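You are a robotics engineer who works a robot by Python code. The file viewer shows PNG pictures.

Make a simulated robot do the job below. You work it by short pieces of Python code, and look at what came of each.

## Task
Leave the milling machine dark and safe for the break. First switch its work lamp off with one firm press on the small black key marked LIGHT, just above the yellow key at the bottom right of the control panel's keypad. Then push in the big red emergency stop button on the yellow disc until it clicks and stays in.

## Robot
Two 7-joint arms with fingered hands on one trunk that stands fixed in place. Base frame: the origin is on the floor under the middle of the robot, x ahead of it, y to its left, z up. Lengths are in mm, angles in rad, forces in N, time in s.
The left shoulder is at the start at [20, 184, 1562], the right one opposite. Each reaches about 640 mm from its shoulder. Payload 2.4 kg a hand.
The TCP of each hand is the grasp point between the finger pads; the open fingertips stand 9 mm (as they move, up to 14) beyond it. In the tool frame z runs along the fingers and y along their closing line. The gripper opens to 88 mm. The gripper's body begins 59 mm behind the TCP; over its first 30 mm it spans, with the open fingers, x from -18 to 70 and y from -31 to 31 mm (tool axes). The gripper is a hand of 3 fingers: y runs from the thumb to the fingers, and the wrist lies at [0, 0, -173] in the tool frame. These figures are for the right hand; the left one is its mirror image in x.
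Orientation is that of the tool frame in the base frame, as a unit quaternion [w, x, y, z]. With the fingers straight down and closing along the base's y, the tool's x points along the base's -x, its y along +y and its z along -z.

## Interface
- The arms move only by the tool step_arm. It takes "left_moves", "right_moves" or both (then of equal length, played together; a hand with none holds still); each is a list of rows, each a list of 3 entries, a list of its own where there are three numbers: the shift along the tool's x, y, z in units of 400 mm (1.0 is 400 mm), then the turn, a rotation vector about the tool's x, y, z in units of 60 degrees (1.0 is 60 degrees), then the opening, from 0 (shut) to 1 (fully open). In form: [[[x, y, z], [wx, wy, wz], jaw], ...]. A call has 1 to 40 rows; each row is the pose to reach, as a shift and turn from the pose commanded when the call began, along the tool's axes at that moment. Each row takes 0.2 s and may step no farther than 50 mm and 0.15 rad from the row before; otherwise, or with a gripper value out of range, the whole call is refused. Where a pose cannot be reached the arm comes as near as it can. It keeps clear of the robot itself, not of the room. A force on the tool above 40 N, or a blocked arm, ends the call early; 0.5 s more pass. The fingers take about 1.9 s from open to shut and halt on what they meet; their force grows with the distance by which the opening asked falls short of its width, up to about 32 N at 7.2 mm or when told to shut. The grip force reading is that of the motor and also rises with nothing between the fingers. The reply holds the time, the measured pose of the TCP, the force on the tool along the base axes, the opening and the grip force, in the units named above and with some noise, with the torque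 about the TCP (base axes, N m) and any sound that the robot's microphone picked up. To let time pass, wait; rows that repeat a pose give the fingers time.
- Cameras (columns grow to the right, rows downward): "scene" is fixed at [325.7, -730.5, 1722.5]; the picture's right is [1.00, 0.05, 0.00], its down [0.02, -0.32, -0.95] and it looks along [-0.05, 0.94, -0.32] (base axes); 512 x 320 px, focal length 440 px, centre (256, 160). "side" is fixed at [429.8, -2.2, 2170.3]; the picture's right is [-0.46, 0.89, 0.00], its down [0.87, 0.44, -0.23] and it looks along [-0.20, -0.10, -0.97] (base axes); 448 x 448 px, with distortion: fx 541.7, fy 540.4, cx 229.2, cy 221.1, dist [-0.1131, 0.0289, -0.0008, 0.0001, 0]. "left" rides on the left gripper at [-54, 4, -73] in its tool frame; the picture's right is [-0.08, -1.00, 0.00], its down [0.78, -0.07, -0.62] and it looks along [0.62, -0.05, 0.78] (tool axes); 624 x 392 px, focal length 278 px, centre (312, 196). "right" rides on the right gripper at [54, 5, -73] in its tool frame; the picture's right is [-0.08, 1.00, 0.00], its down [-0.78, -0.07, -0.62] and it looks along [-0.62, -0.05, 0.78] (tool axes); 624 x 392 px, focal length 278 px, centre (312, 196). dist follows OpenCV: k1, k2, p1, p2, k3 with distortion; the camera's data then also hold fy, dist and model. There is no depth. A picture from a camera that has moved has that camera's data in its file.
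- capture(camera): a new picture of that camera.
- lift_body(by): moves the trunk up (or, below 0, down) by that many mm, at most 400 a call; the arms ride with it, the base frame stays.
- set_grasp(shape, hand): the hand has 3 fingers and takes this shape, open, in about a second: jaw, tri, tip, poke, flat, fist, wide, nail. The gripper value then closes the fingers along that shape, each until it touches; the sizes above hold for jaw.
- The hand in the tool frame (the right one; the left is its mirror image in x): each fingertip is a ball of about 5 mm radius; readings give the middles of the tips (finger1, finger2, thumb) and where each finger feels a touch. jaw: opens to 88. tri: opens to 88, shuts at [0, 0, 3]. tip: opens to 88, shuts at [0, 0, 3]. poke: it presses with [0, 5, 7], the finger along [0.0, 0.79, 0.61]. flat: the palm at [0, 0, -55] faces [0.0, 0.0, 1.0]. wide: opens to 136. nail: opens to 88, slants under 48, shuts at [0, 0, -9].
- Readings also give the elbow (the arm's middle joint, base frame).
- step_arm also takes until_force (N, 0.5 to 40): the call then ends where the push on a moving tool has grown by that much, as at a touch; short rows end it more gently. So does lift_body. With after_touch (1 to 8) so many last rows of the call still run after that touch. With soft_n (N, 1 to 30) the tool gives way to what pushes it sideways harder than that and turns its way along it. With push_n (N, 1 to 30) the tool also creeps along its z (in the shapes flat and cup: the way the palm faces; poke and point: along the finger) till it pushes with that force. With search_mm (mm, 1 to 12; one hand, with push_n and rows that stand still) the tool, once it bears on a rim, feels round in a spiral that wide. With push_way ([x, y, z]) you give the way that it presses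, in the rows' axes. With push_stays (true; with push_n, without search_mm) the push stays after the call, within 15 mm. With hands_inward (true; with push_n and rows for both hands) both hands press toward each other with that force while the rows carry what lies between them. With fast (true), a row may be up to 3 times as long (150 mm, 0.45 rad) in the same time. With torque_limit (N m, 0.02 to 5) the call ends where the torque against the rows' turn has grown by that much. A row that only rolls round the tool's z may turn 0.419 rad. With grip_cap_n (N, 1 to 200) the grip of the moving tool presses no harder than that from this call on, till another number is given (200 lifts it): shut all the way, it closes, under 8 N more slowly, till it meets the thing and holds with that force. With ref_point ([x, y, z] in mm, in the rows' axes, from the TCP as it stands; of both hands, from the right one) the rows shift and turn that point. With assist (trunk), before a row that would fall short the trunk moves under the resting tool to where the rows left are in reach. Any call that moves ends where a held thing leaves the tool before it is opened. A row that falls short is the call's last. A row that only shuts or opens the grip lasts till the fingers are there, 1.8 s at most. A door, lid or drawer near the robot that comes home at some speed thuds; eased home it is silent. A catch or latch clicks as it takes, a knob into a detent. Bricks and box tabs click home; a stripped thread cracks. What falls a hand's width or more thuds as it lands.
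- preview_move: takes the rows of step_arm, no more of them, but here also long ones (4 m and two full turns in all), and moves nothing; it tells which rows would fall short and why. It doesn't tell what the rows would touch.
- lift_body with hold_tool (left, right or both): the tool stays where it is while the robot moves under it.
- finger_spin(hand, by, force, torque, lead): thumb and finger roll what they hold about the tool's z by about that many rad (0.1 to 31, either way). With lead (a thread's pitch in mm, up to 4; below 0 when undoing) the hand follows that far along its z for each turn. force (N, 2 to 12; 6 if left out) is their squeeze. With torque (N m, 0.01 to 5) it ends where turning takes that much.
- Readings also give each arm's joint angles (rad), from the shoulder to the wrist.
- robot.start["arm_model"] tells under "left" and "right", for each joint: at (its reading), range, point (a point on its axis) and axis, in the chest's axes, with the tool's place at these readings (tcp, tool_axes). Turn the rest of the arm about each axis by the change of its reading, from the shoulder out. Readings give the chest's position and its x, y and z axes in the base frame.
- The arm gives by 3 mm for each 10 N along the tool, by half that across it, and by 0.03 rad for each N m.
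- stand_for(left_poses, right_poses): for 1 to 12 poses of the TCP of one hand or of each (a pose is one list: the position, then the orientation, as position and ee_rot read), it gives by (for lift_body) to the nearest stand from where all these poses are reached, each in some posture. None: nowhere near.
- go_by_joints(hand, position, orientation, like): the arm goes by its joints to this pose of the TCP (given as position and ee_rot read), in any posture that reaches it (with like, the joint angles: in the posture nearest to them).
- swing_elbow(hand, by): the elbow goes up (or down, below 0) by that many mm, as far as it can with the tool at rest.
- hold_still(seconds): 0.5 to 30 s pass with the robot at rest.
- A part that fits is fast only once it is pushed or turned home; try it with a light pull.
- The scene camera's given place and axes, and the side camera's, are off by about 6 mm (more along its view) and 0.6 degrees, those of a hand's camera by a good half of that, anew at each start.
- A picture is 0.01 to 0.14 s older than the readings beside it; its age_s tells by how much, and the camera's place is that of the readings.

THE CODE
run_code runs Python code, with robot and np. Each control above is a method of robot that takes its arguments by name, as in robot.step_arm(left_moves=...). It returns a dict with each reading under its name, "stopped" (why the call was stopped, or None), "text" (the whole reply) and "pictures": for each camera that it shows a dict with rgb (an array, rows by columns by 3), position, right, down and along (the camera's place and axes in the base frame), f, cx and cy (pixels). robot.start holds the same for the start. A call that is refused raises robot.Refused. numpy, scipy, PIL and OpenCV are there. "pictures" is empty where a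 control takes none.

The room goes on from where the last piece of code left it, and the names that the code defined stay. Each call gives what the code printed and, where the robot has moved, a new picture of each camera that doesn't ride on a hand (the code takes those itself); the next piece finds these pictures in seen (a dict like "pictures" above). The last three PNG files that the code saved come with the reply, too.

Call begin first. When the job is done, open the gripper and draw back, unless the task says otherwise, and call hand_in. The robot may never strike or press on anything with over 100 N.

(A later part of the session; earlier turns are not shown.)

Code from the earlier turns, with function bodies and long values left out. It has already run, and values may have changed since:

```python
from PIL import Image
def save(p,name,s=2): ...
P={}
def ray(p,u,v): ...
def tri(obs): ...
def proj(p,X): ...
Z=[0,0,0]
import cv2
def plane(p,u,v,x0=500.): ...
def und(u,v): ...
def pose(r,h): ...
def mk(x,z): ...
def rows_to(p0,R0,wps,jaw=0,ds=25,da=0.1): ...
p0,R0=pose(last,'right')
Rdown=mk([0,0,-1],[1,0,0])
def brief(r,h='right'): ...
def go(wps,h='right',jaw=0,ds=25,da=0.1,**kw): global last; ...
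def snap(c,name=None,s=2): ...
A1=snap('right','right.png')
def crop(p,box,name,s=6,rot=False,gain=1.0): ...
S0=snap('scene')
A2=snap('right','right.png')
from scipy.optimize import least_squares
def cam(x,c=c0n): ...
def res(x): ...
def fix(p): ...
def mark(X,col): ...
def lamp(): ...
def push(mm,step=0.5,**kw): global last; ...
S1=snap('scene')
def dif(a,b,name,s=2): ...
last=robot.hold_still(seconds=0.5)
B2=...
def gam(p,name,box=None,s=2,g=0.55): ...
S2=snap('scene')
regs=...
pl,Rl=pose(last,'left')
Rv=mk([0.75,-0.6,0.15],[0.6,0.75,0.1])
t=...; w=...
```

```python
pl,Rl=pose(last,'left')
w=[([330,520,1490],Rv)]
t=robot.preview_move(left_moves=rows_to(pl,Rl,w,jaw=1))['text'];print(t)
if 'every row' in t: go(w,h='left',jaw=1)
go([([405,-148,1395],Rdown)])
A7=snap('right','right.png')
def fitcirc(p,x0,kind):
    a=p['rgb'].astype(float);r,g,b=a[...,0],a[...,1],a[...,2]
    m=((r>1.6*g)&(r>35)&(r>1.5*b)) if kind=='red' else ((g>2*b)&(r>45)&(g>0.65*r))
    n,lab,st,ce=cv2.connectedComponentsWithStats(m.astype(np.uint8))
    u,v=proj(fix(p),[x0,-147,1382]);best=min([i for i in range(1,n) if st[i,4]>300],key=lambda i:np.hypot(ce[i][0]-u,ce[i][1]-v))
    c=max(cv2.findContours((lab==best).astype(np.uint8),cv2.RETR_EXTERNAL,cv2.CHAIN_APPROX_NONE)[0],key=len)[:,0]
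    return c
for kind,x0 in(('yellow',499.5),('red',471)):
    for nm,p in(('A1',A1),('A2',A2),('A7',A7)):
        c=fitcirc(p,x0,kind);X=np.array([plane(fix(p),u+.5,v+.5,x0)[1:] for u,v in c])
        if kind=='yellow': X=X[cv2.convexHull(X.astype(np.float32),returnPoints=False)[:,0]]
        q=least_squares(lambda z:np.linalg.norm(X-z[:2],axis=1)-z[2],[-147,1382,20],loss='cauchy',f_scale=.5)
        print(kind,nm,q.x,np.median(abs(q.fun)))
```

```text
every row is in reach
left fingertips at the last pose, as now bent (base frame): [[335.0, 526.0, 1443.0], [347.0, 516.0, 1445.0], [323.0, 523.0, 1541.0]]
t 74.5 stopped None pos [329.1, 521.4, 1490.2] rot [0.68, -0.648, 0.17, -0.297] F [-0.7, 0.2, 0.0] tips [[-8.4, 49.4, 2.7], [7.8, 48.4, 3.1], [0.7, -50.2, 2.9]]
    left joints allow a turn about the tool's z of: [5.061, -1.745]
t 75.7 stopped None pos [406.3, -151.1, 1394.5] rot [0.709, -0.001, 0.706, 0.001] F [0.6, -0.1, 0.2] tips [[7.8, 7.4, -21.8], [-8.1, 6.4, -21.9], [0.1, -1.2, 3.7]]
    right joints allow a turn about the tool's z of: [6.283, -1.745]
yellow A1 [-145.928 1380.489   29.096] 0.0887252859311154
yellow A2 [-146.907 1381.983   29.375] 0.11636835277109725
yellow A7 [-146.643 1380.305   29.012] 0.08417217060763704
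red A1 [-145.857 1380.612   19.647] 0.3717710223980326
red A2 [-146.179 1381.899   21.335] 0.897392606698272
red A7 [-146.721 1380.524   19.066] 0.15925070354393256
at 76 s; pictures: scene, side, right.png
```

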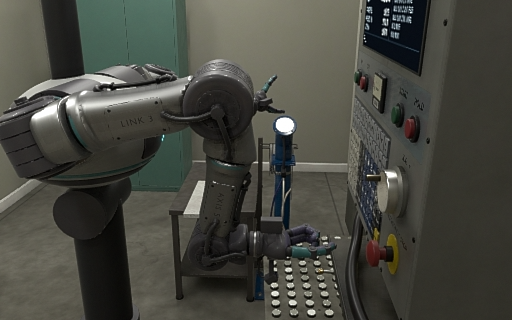

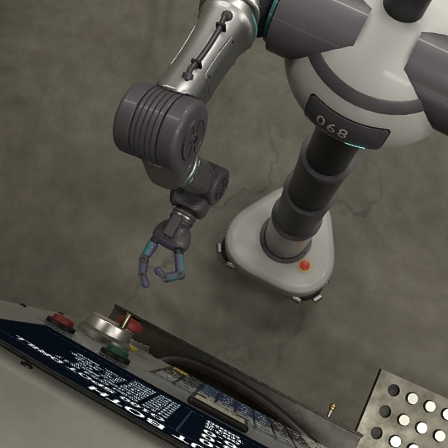

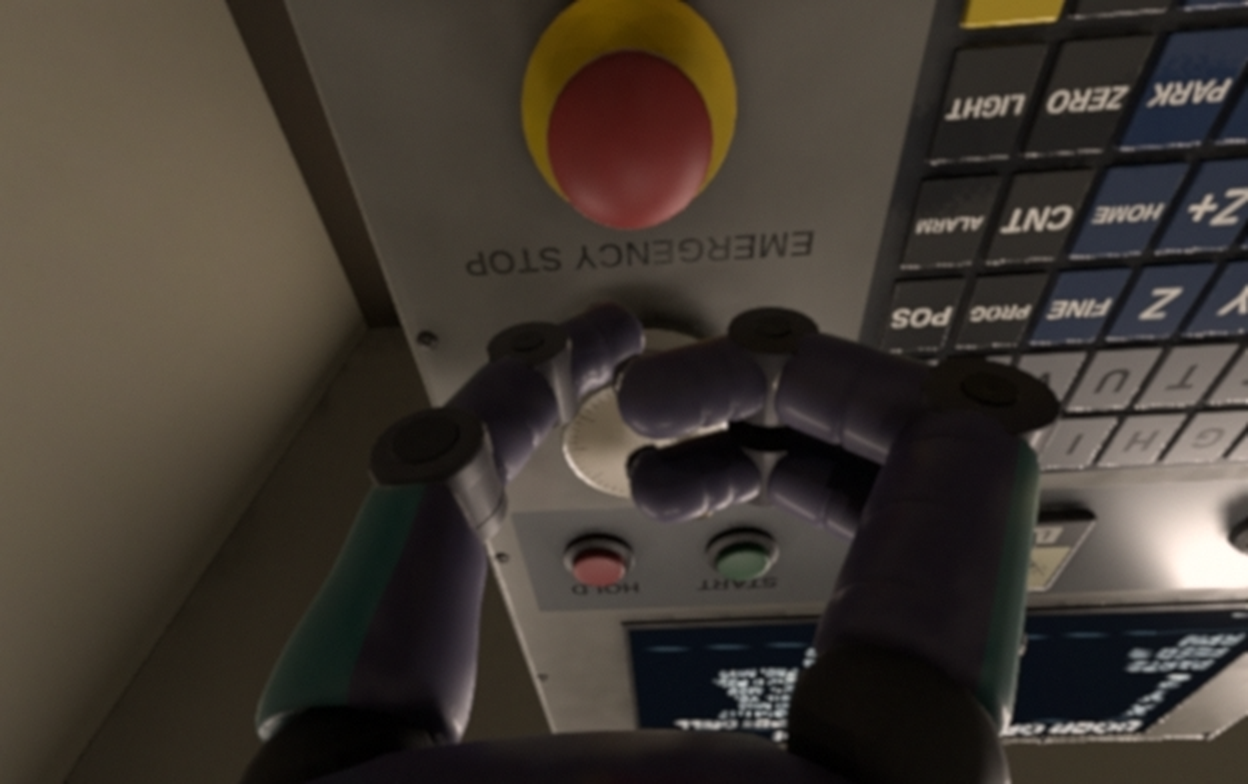

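```python
last=robot.hold_still(seconds=0.5)
go([([425,-146.4,1380.7],Rdown)],ds=10)
last=robot.hold_still(seconds=0.5)
go([([446,-146.4,1380.7],Rdown)],ds=6)
A8=snap('right');Spre=snap('scene')
push(18,0.6,until_force=2)
last=robot.hold_still(seconds=0.5);brief(last);xt0=last['right_position'][0]
A9=snap('right','right.png');crop(snap('scene'),(320,210,420,290),'s.png',8)
```

```text
t 77.1 stopped None pos [424.6, -144.6, 1382.8] rot [0.709, -0.002, 0.705, 0.001] F [-0.5, 0.1, 0.7] tips [[7.8, 7.4, -21.8], [-8.1, 6.4, -21.9], [0.1, -1.2, 3.7]]
    right joints allow a turn about the tool's z of: [6.283, -1.571]
t 78.7 stopped None pos [445.6, -146.6, 1378.5] rot [0.708, 0.001, 0.706, -0.001] F [-0.5, -0.1, -0.2] tips [[7.8, 7.4, -21.8], [-8.1, 6.4, -21.9], [0.1, -1.2, 3.7]]
    right joints allow a turn about the tool's z of: [6.283, -1.571]
t 81.6 stopped stopped in row 12 (right hand): the force on the tool changed by as much as was asked; the commanded pose now lies on the row's line, as far along as the tool got pos [452.8, -147.3, 1379.2] rot [0.708, 0.001, 0.706, -0.001] F [0.7, -0.1, 0.9] tips [[7.8, 7.4, -21.8], [-8.1, 6.4, -21.9], [-0.3, 0.1, 3.2]]
    right joints allow a turn about the tool's z of: [6.283, -1.571]
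    stopped in row 12 (right hand): the force on the tool changed by as much as was asked; the commanded pose now lies on the row's line, as far along as the tool got
t 82.1 stopped None pos [452.8, -147.3, 1379.2] rot [0.709, -0.001, 0.705, 0.0] F [0.3, 0.2, 0.8] tips [[7.8, 7.4, -21.8], [-8.1, 6.4, -21.9], [-0.3, 0.1, 3.2]]
    right_mean force: [-0.13, -0.13, -0.08]
at 82 s; pictures: scene, side, right.png, s.png
```

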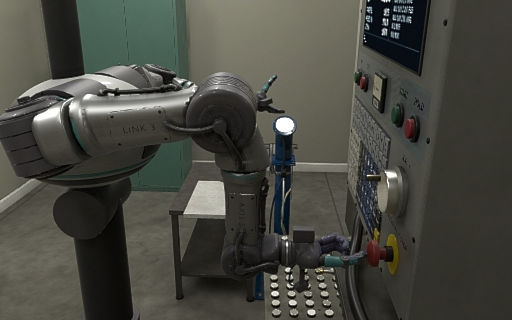

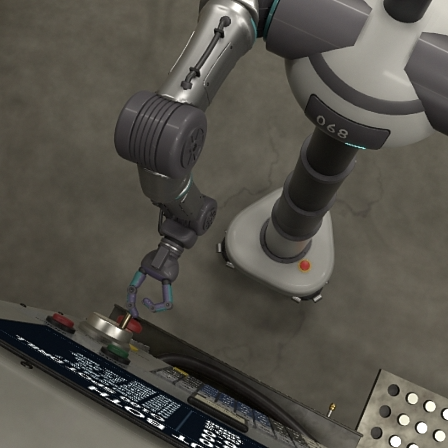

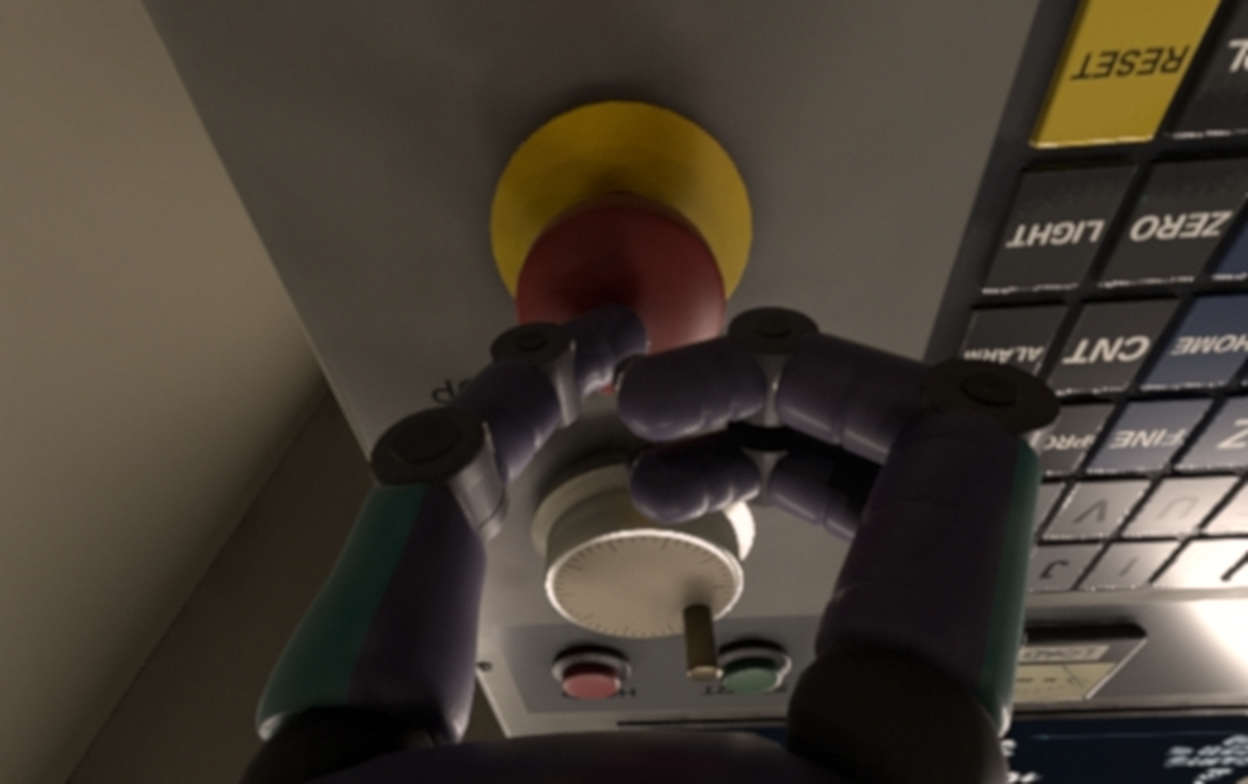

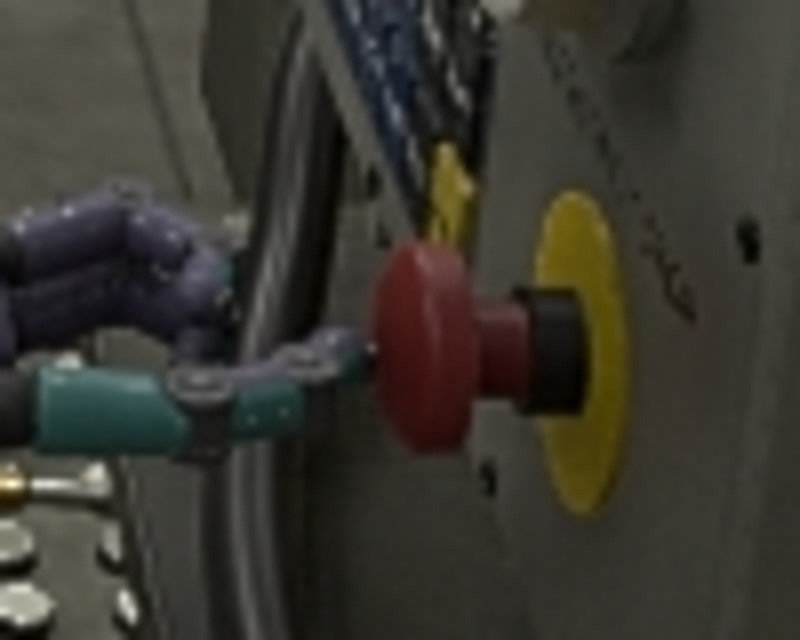

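```python
last=robot.step_arm(right_moves=[[[-1.0/400,0.5/400,0],Z,0]])
clicked=False
for i in range(20):
    push(1.5,1.5)
    f=-last['right_wrist_force'][0];th=last['right_fingertips'][2]
    if 'click' in last['text']: clicked=True;break
    if f>33 or last['stopped'] or abs(th[1])>8: break
print('clicked',clicked)
A10=snap('right','right.png');crop(snap('scene'),(320,210,420,290),'s.png',8)
```

```text
t 83.1 stopped None pos [452.5, -146.9, 1380.9] rot [0.708, 0.0, 0.706, 0.0] F [-0.9, -0.1, -1.5] tips [[7.8, 7.4, -21.8], [-8.1, 6.4, -21.9], [-0.3, 0.1, 3.2]]
    right_touch: [-, -, [0.5, 2.2, 8.7]]
    right joints allow a turn about the tool's z of: [6.283, -1.571]
t 83.7 stopped None pos [452.9, -147.1, 1380.9] rot [0.708, -0.001, 0.706, 0.0] F [-4.9, -0.6, 1.0] tips [[7.8, 7.4, -21.8], [-8.1, 6.4, -21.9], [-0.3, 0.8, 2.2]]
    right_touch: [-, -, [-1.3, 1.8, 8.6]]
    right joints allow a turn about the tool's z of: [6.283, -1.571]
t 84.3 stopped None pos [454.6, -148.2, 1380.3] rot [0.708, -0.001, 0.706, 0.0] F [-4.7, -1.8, 0.4] tips [[7.8, 7.4, -21.8], [-8.1, 6.4, -21.9], [-0.3, 0.8, 2.2]]
    right_touch: [-, -, [-0.7, 2.8, 8.8]]
    right joints allow a turn about the tool's z of: [6.283, -1.571]
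t 84.9 stopped None pos [454.6, -148.5, 1380.3] rot [0.708, -0.001, 0.706, 0.001] F [-7.2, -2.7, 0.6] tips [[7.8, 7.4, -21.8], [-8.1, 6.4, -21.9], [-0.2, 1.7, 2.1]]
    right_touch: [-, -, [-1.3, 3.1, 9.4]]
    right joints allow a turn about the tool's z of: [6.283, -1.571]
t 85.4 stopped None pos [454.4, -147.6, 1380.6] rot [0.708, -0.001, 0.706, 0.001] F [-9.1, -1.3, 0.7] tips [[7.8, 7.4, -21.8], [-8.1, 6.4, -21.9], [-0.1, 0.9, 2.1]]
    right_touch: [-, -, [-0.7, 3.0, 8.3]]
    right joints allow a turn about the tool's z of: [6.283, -1.571]
t 86.1 stopped None pos [459.2, -147.5, 1381.5] rot [0.709, -0.001, 0.705, 0.0] F [-5.2, -0.5, -0.8] tips [[7.8, 7.4, -21.8], [-8.1, 6.4, -21.9], [0.6, -0.9, 4.0]]
    right_touch: [-, -, [-1.4, 0.0, 10.2]]
    right joints allow a turn about the tool's z of: [6.283, -1.571]
    heard: click
clicked True
at 86 s; pictures: scene, side, right.png, s.png
```

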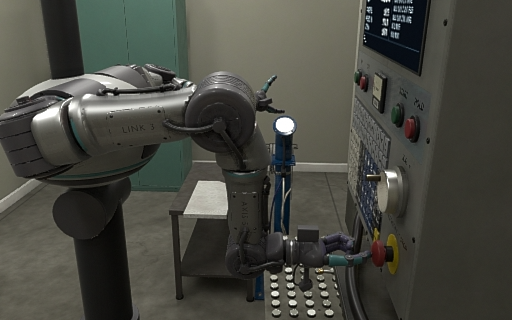

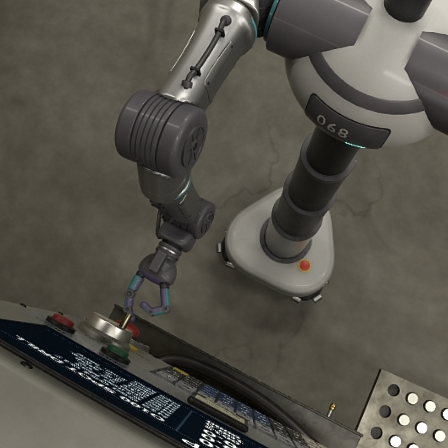

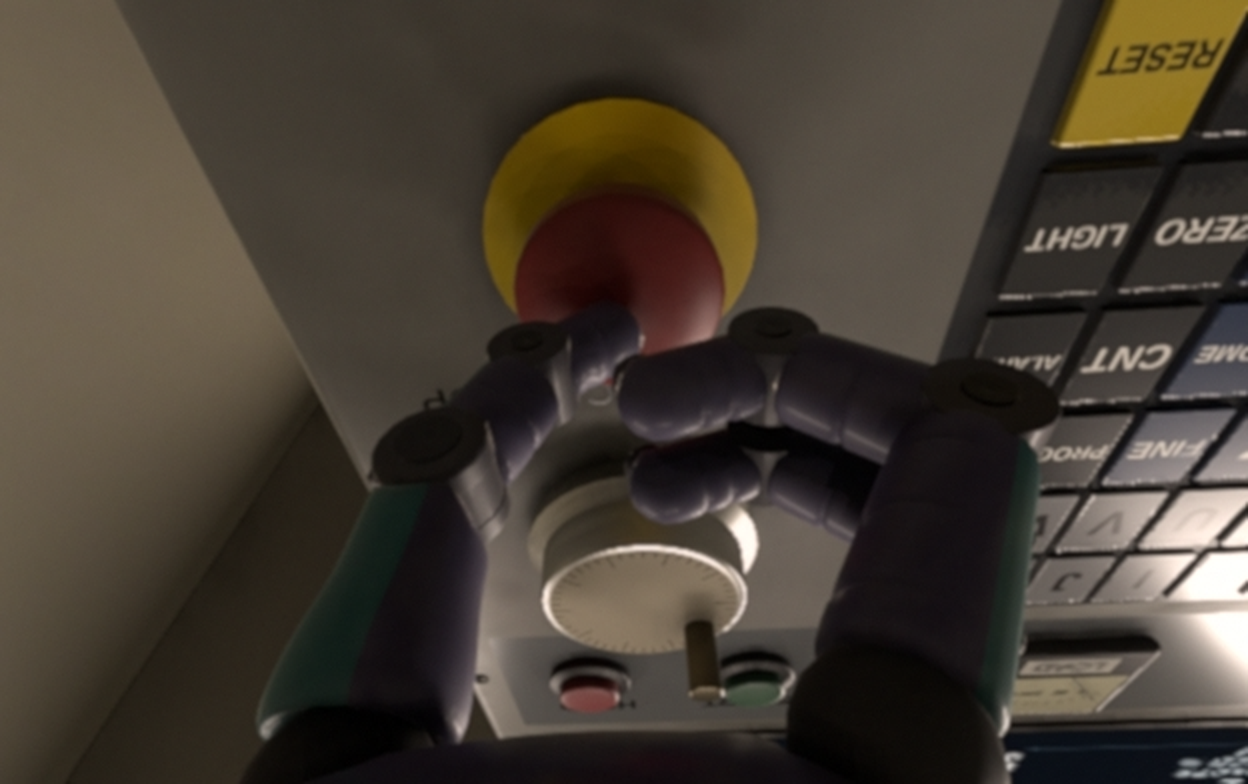

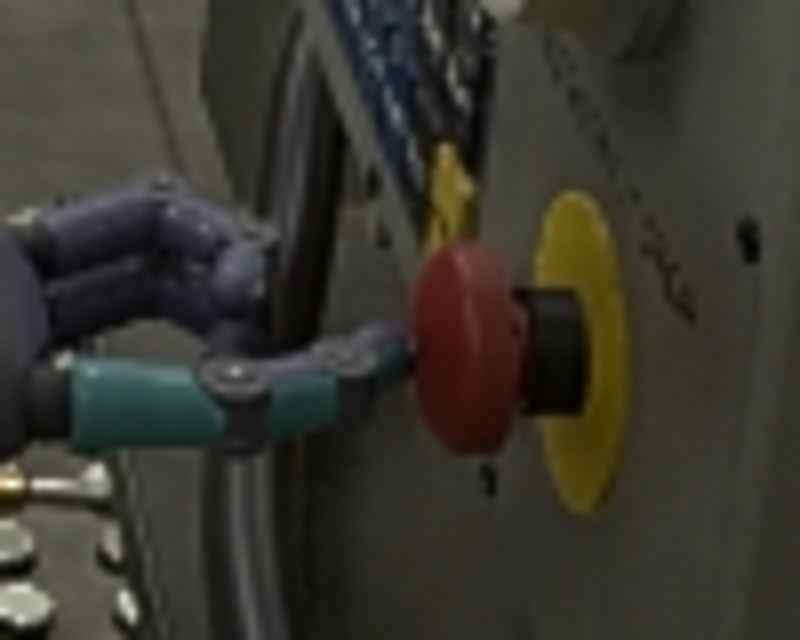

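```python
for i in range(4):
    push(1.0,1.0)
    if -last['right_wrist_force'][0]>11: break
Sin=snap('scene')
push(-60,6)
last=robot.hold_still(seconds=3);brief(last)
Sout=snap('scene')
ims=[Image.fromarray(p['rgb']).crop((350,225,410,285)).resize((480,480),Image.BICUBIC) for p in (Spre,Sin,Sout)]
o=Image.new('RGB',(1440,480))
for i,im in enumerate(ims): o.paste(im,(480*i,0))
o.save('cmp.png')
```

```text
t 86.6 stopped None pos [459.5, -147.5, 1381.5] rot [0.708, 0.0, 0.706, 0.0] F [-5.2, -1.3, 0.7] tips [[7.8, 7.4, -21.8], [-8.1, 6.4, -21.9], [0.0, -1.0, 2.9]]
    right_touch: [-, -, [-0.8, -0.4, 9.8]]
    right joints allow a turn about the tool's z of: [6.283, -1.571]
t 87.1 stopped None pos [458.7, -147.7, 1380.5] rot [0.706, 0.0, 0.708, -0.001] F [-6.7, -2.2, 1.5] tips [[7.8, 7.4, -21.8], [-8.1, 6.4, -21.9], [0.1, -0.4, 2.2]]
    right_touch: [-, -, [-1.0, 0.6, 9.9]]
    right joints allow a turn about the tool's z of: [6.283, -1.571]
t 87.7 stopped None pos [458.9, -148.1, 1380.5] rot [0.705, 0.0, 0.709, -0.001] F [-9.4, -2.8, 0.8] tips [[7.8, 7.4, -21.8], [-8.1, 6.4, -21.9], [0.1, -0.4, 2.2]]
    right_touch: [-, -, [-0.7, 0.9, 9.2]]
    right joints allow a turn about the tool's z of: [6.283, -1.571]
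t 88.1 stopped None pos [458.9, -148.1, 1380.5] rot [0.706, 0.001, 0.708, -0.001] F [-9.6, -2.8, -0.1] tips [[7.8, 7.4, -21.8], [-8.1, 6.4, -21.9], [0.1, -0.4, 2.2]]
    right_touch: [-, -, [-0.8, 2.4, 9.1]]
    right joints allow a turn about the tool's z of: [6.283, -1.571]
t 90.4 stopped None pos [405.5, -146.2, 1381.3] rot [0.705, 0.0, 0.709, -0.001] F [0.5, 0.6, 0.0] tips [[7.8, 7.4, -21.8], [-8.1, 6.4, -21.9], [0.1, -0.4, 2.2]]
    right joints allow a turn about the tool's z of: [6.283, -1.571]
t 93.4 stopped None pos [405.7, -146.3, 1381.1] rot [0.705, 0.0, 0.709, -0.001] F [0.1, -0.5, -0.3] tips [[7.8, 7.4, -21.8], [-8.1, 6.4, -21.9], [0.1, -0.4, 2.2]]
    right_mean force: [0.01, 0.12, 0.04]
at 93 s; pictures: scene, side, cmp.png
```

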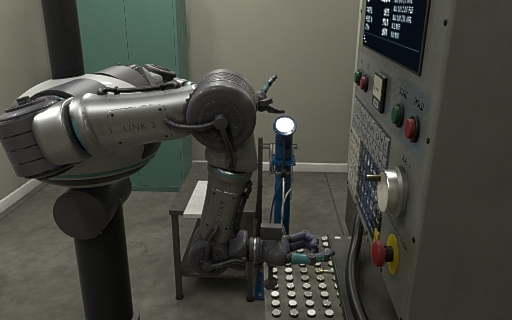

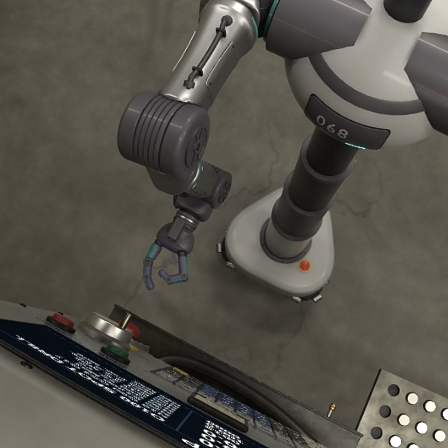

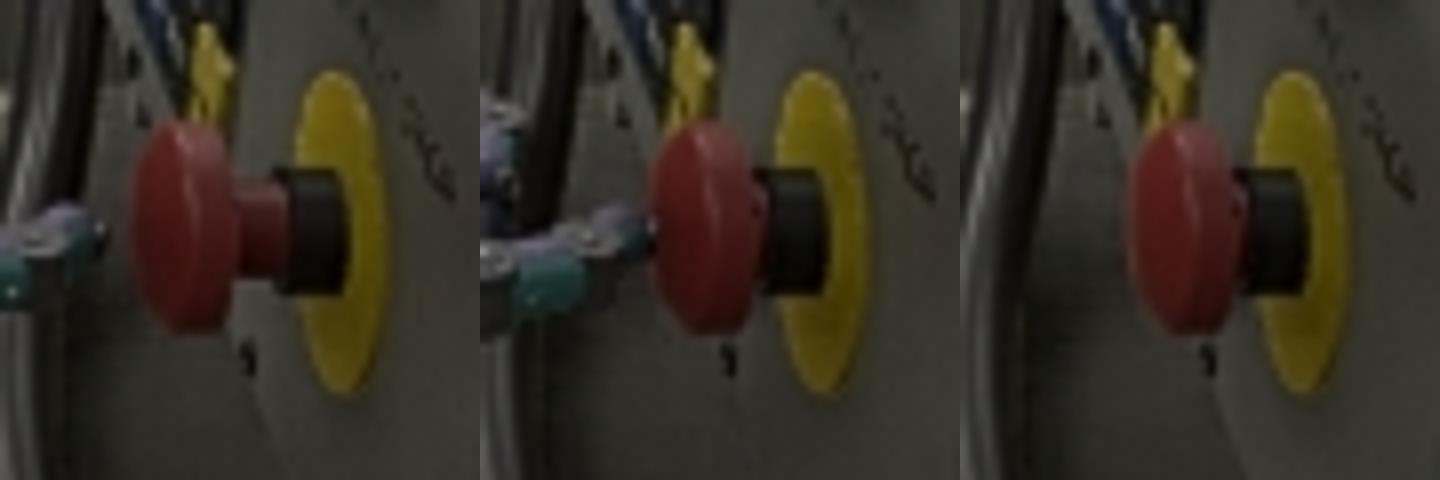

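```python
p0,R0_=pose(last,'right')
w=[([310,-220,1380],R0)]
t=robot.preview_move(right_moves=rows_to(p0,R0_,w))['text'];print(t)
if 'every row' in t: go(w)
last=robot.set_grasp(shape='jaw',hand='right')
last=robot.step_arm(right_moves=[[Z,Z,1]]*3);brief(last);print(last['right_finger_gap'],last['left_finger_gap'])
last=robot.hold_still(seconds=2)
snap('scene','scene.png',2)
B5=snap('left');Image.fromarray(B5['rgb']).resize((936,588),Image.LANCZOS).rotate(90,expand=True).save('left.png')
```

```text
every row is in reach
right fingertips at the last pose, as now bent (base frame): [[301.0, -213.0, 1401.0], [317.0, -213.0, 1401.0], [309.0, -220.0, 1376.0]]
t 97.1 stopped None pos [310.1, -219.6, 1379.3] rot [0.0, 0.001, 1.0, 0.003] F [-0.5, 0.3, -0.6] tips [[7.8, 7.4, -21.8], [-8.1, 6.4, -21.9], [0.1, -0.4, 2.2]]
    right joints allow a turn about the tool's z of: [5.411, -2.269]
t 98.7 stopped None pos [310.1, -219.5, 1379.3] rot [0.001, 0.001, 1.0, 0.003] F [-0.6, -0.1, 0.0] tips [[7.9, 50.2, 3.3], [-7.4, 48.7, 3.3], [0.0, -49.8, 3.2]]
    right_mean force: [0.12, 0.28, -0.2]
    right joints allow a turn about the tool's z of: [5.411, -2.269]
87.9 87.8
at 101 s; pictures: scene, side, scene.png, left.png
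```

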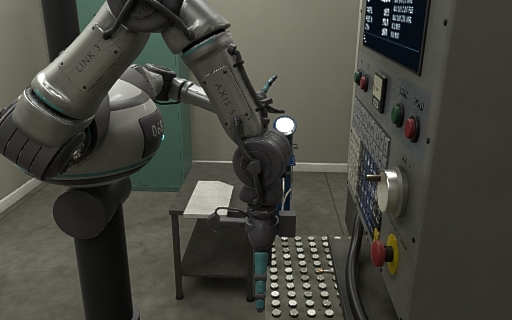

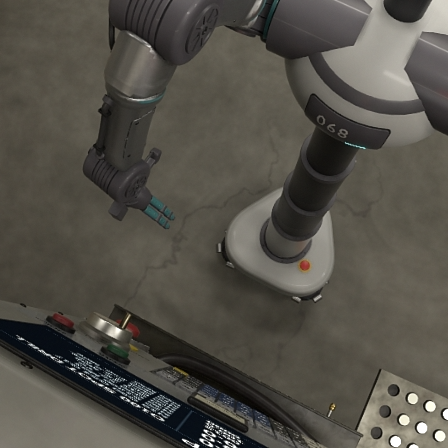

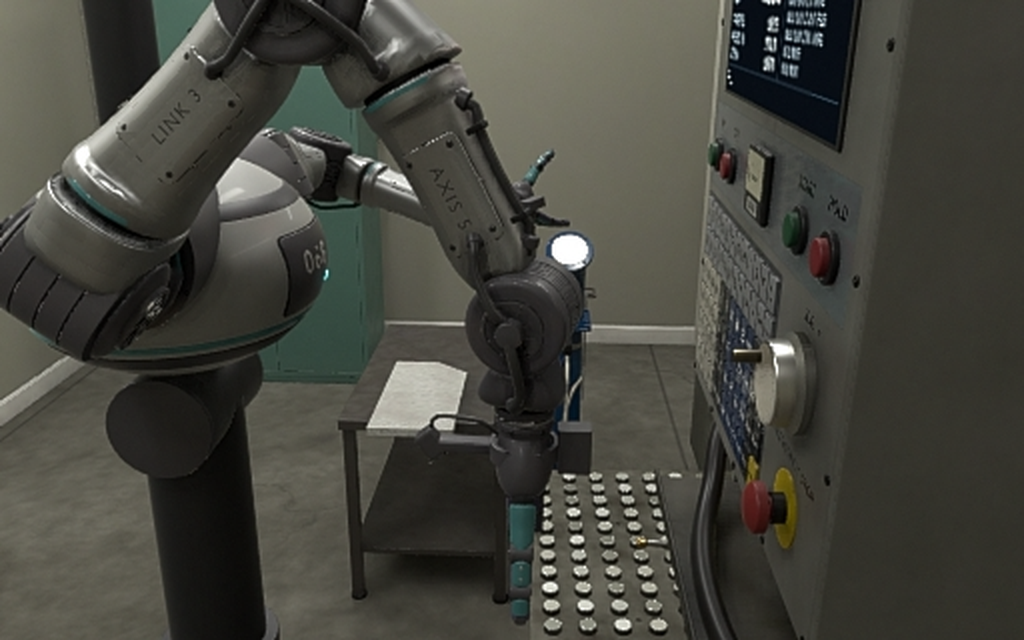

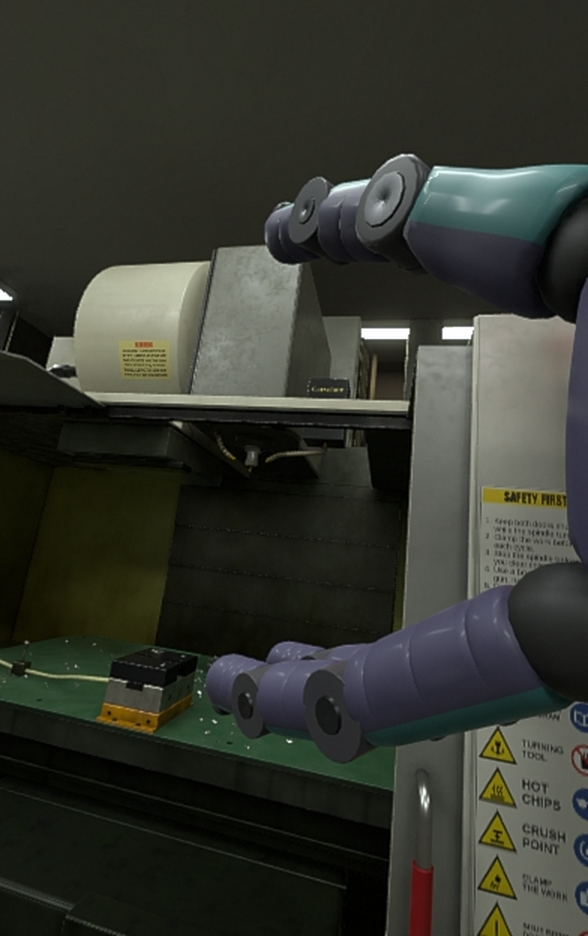

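Request:
hand_in()

```text
Handed in.
```

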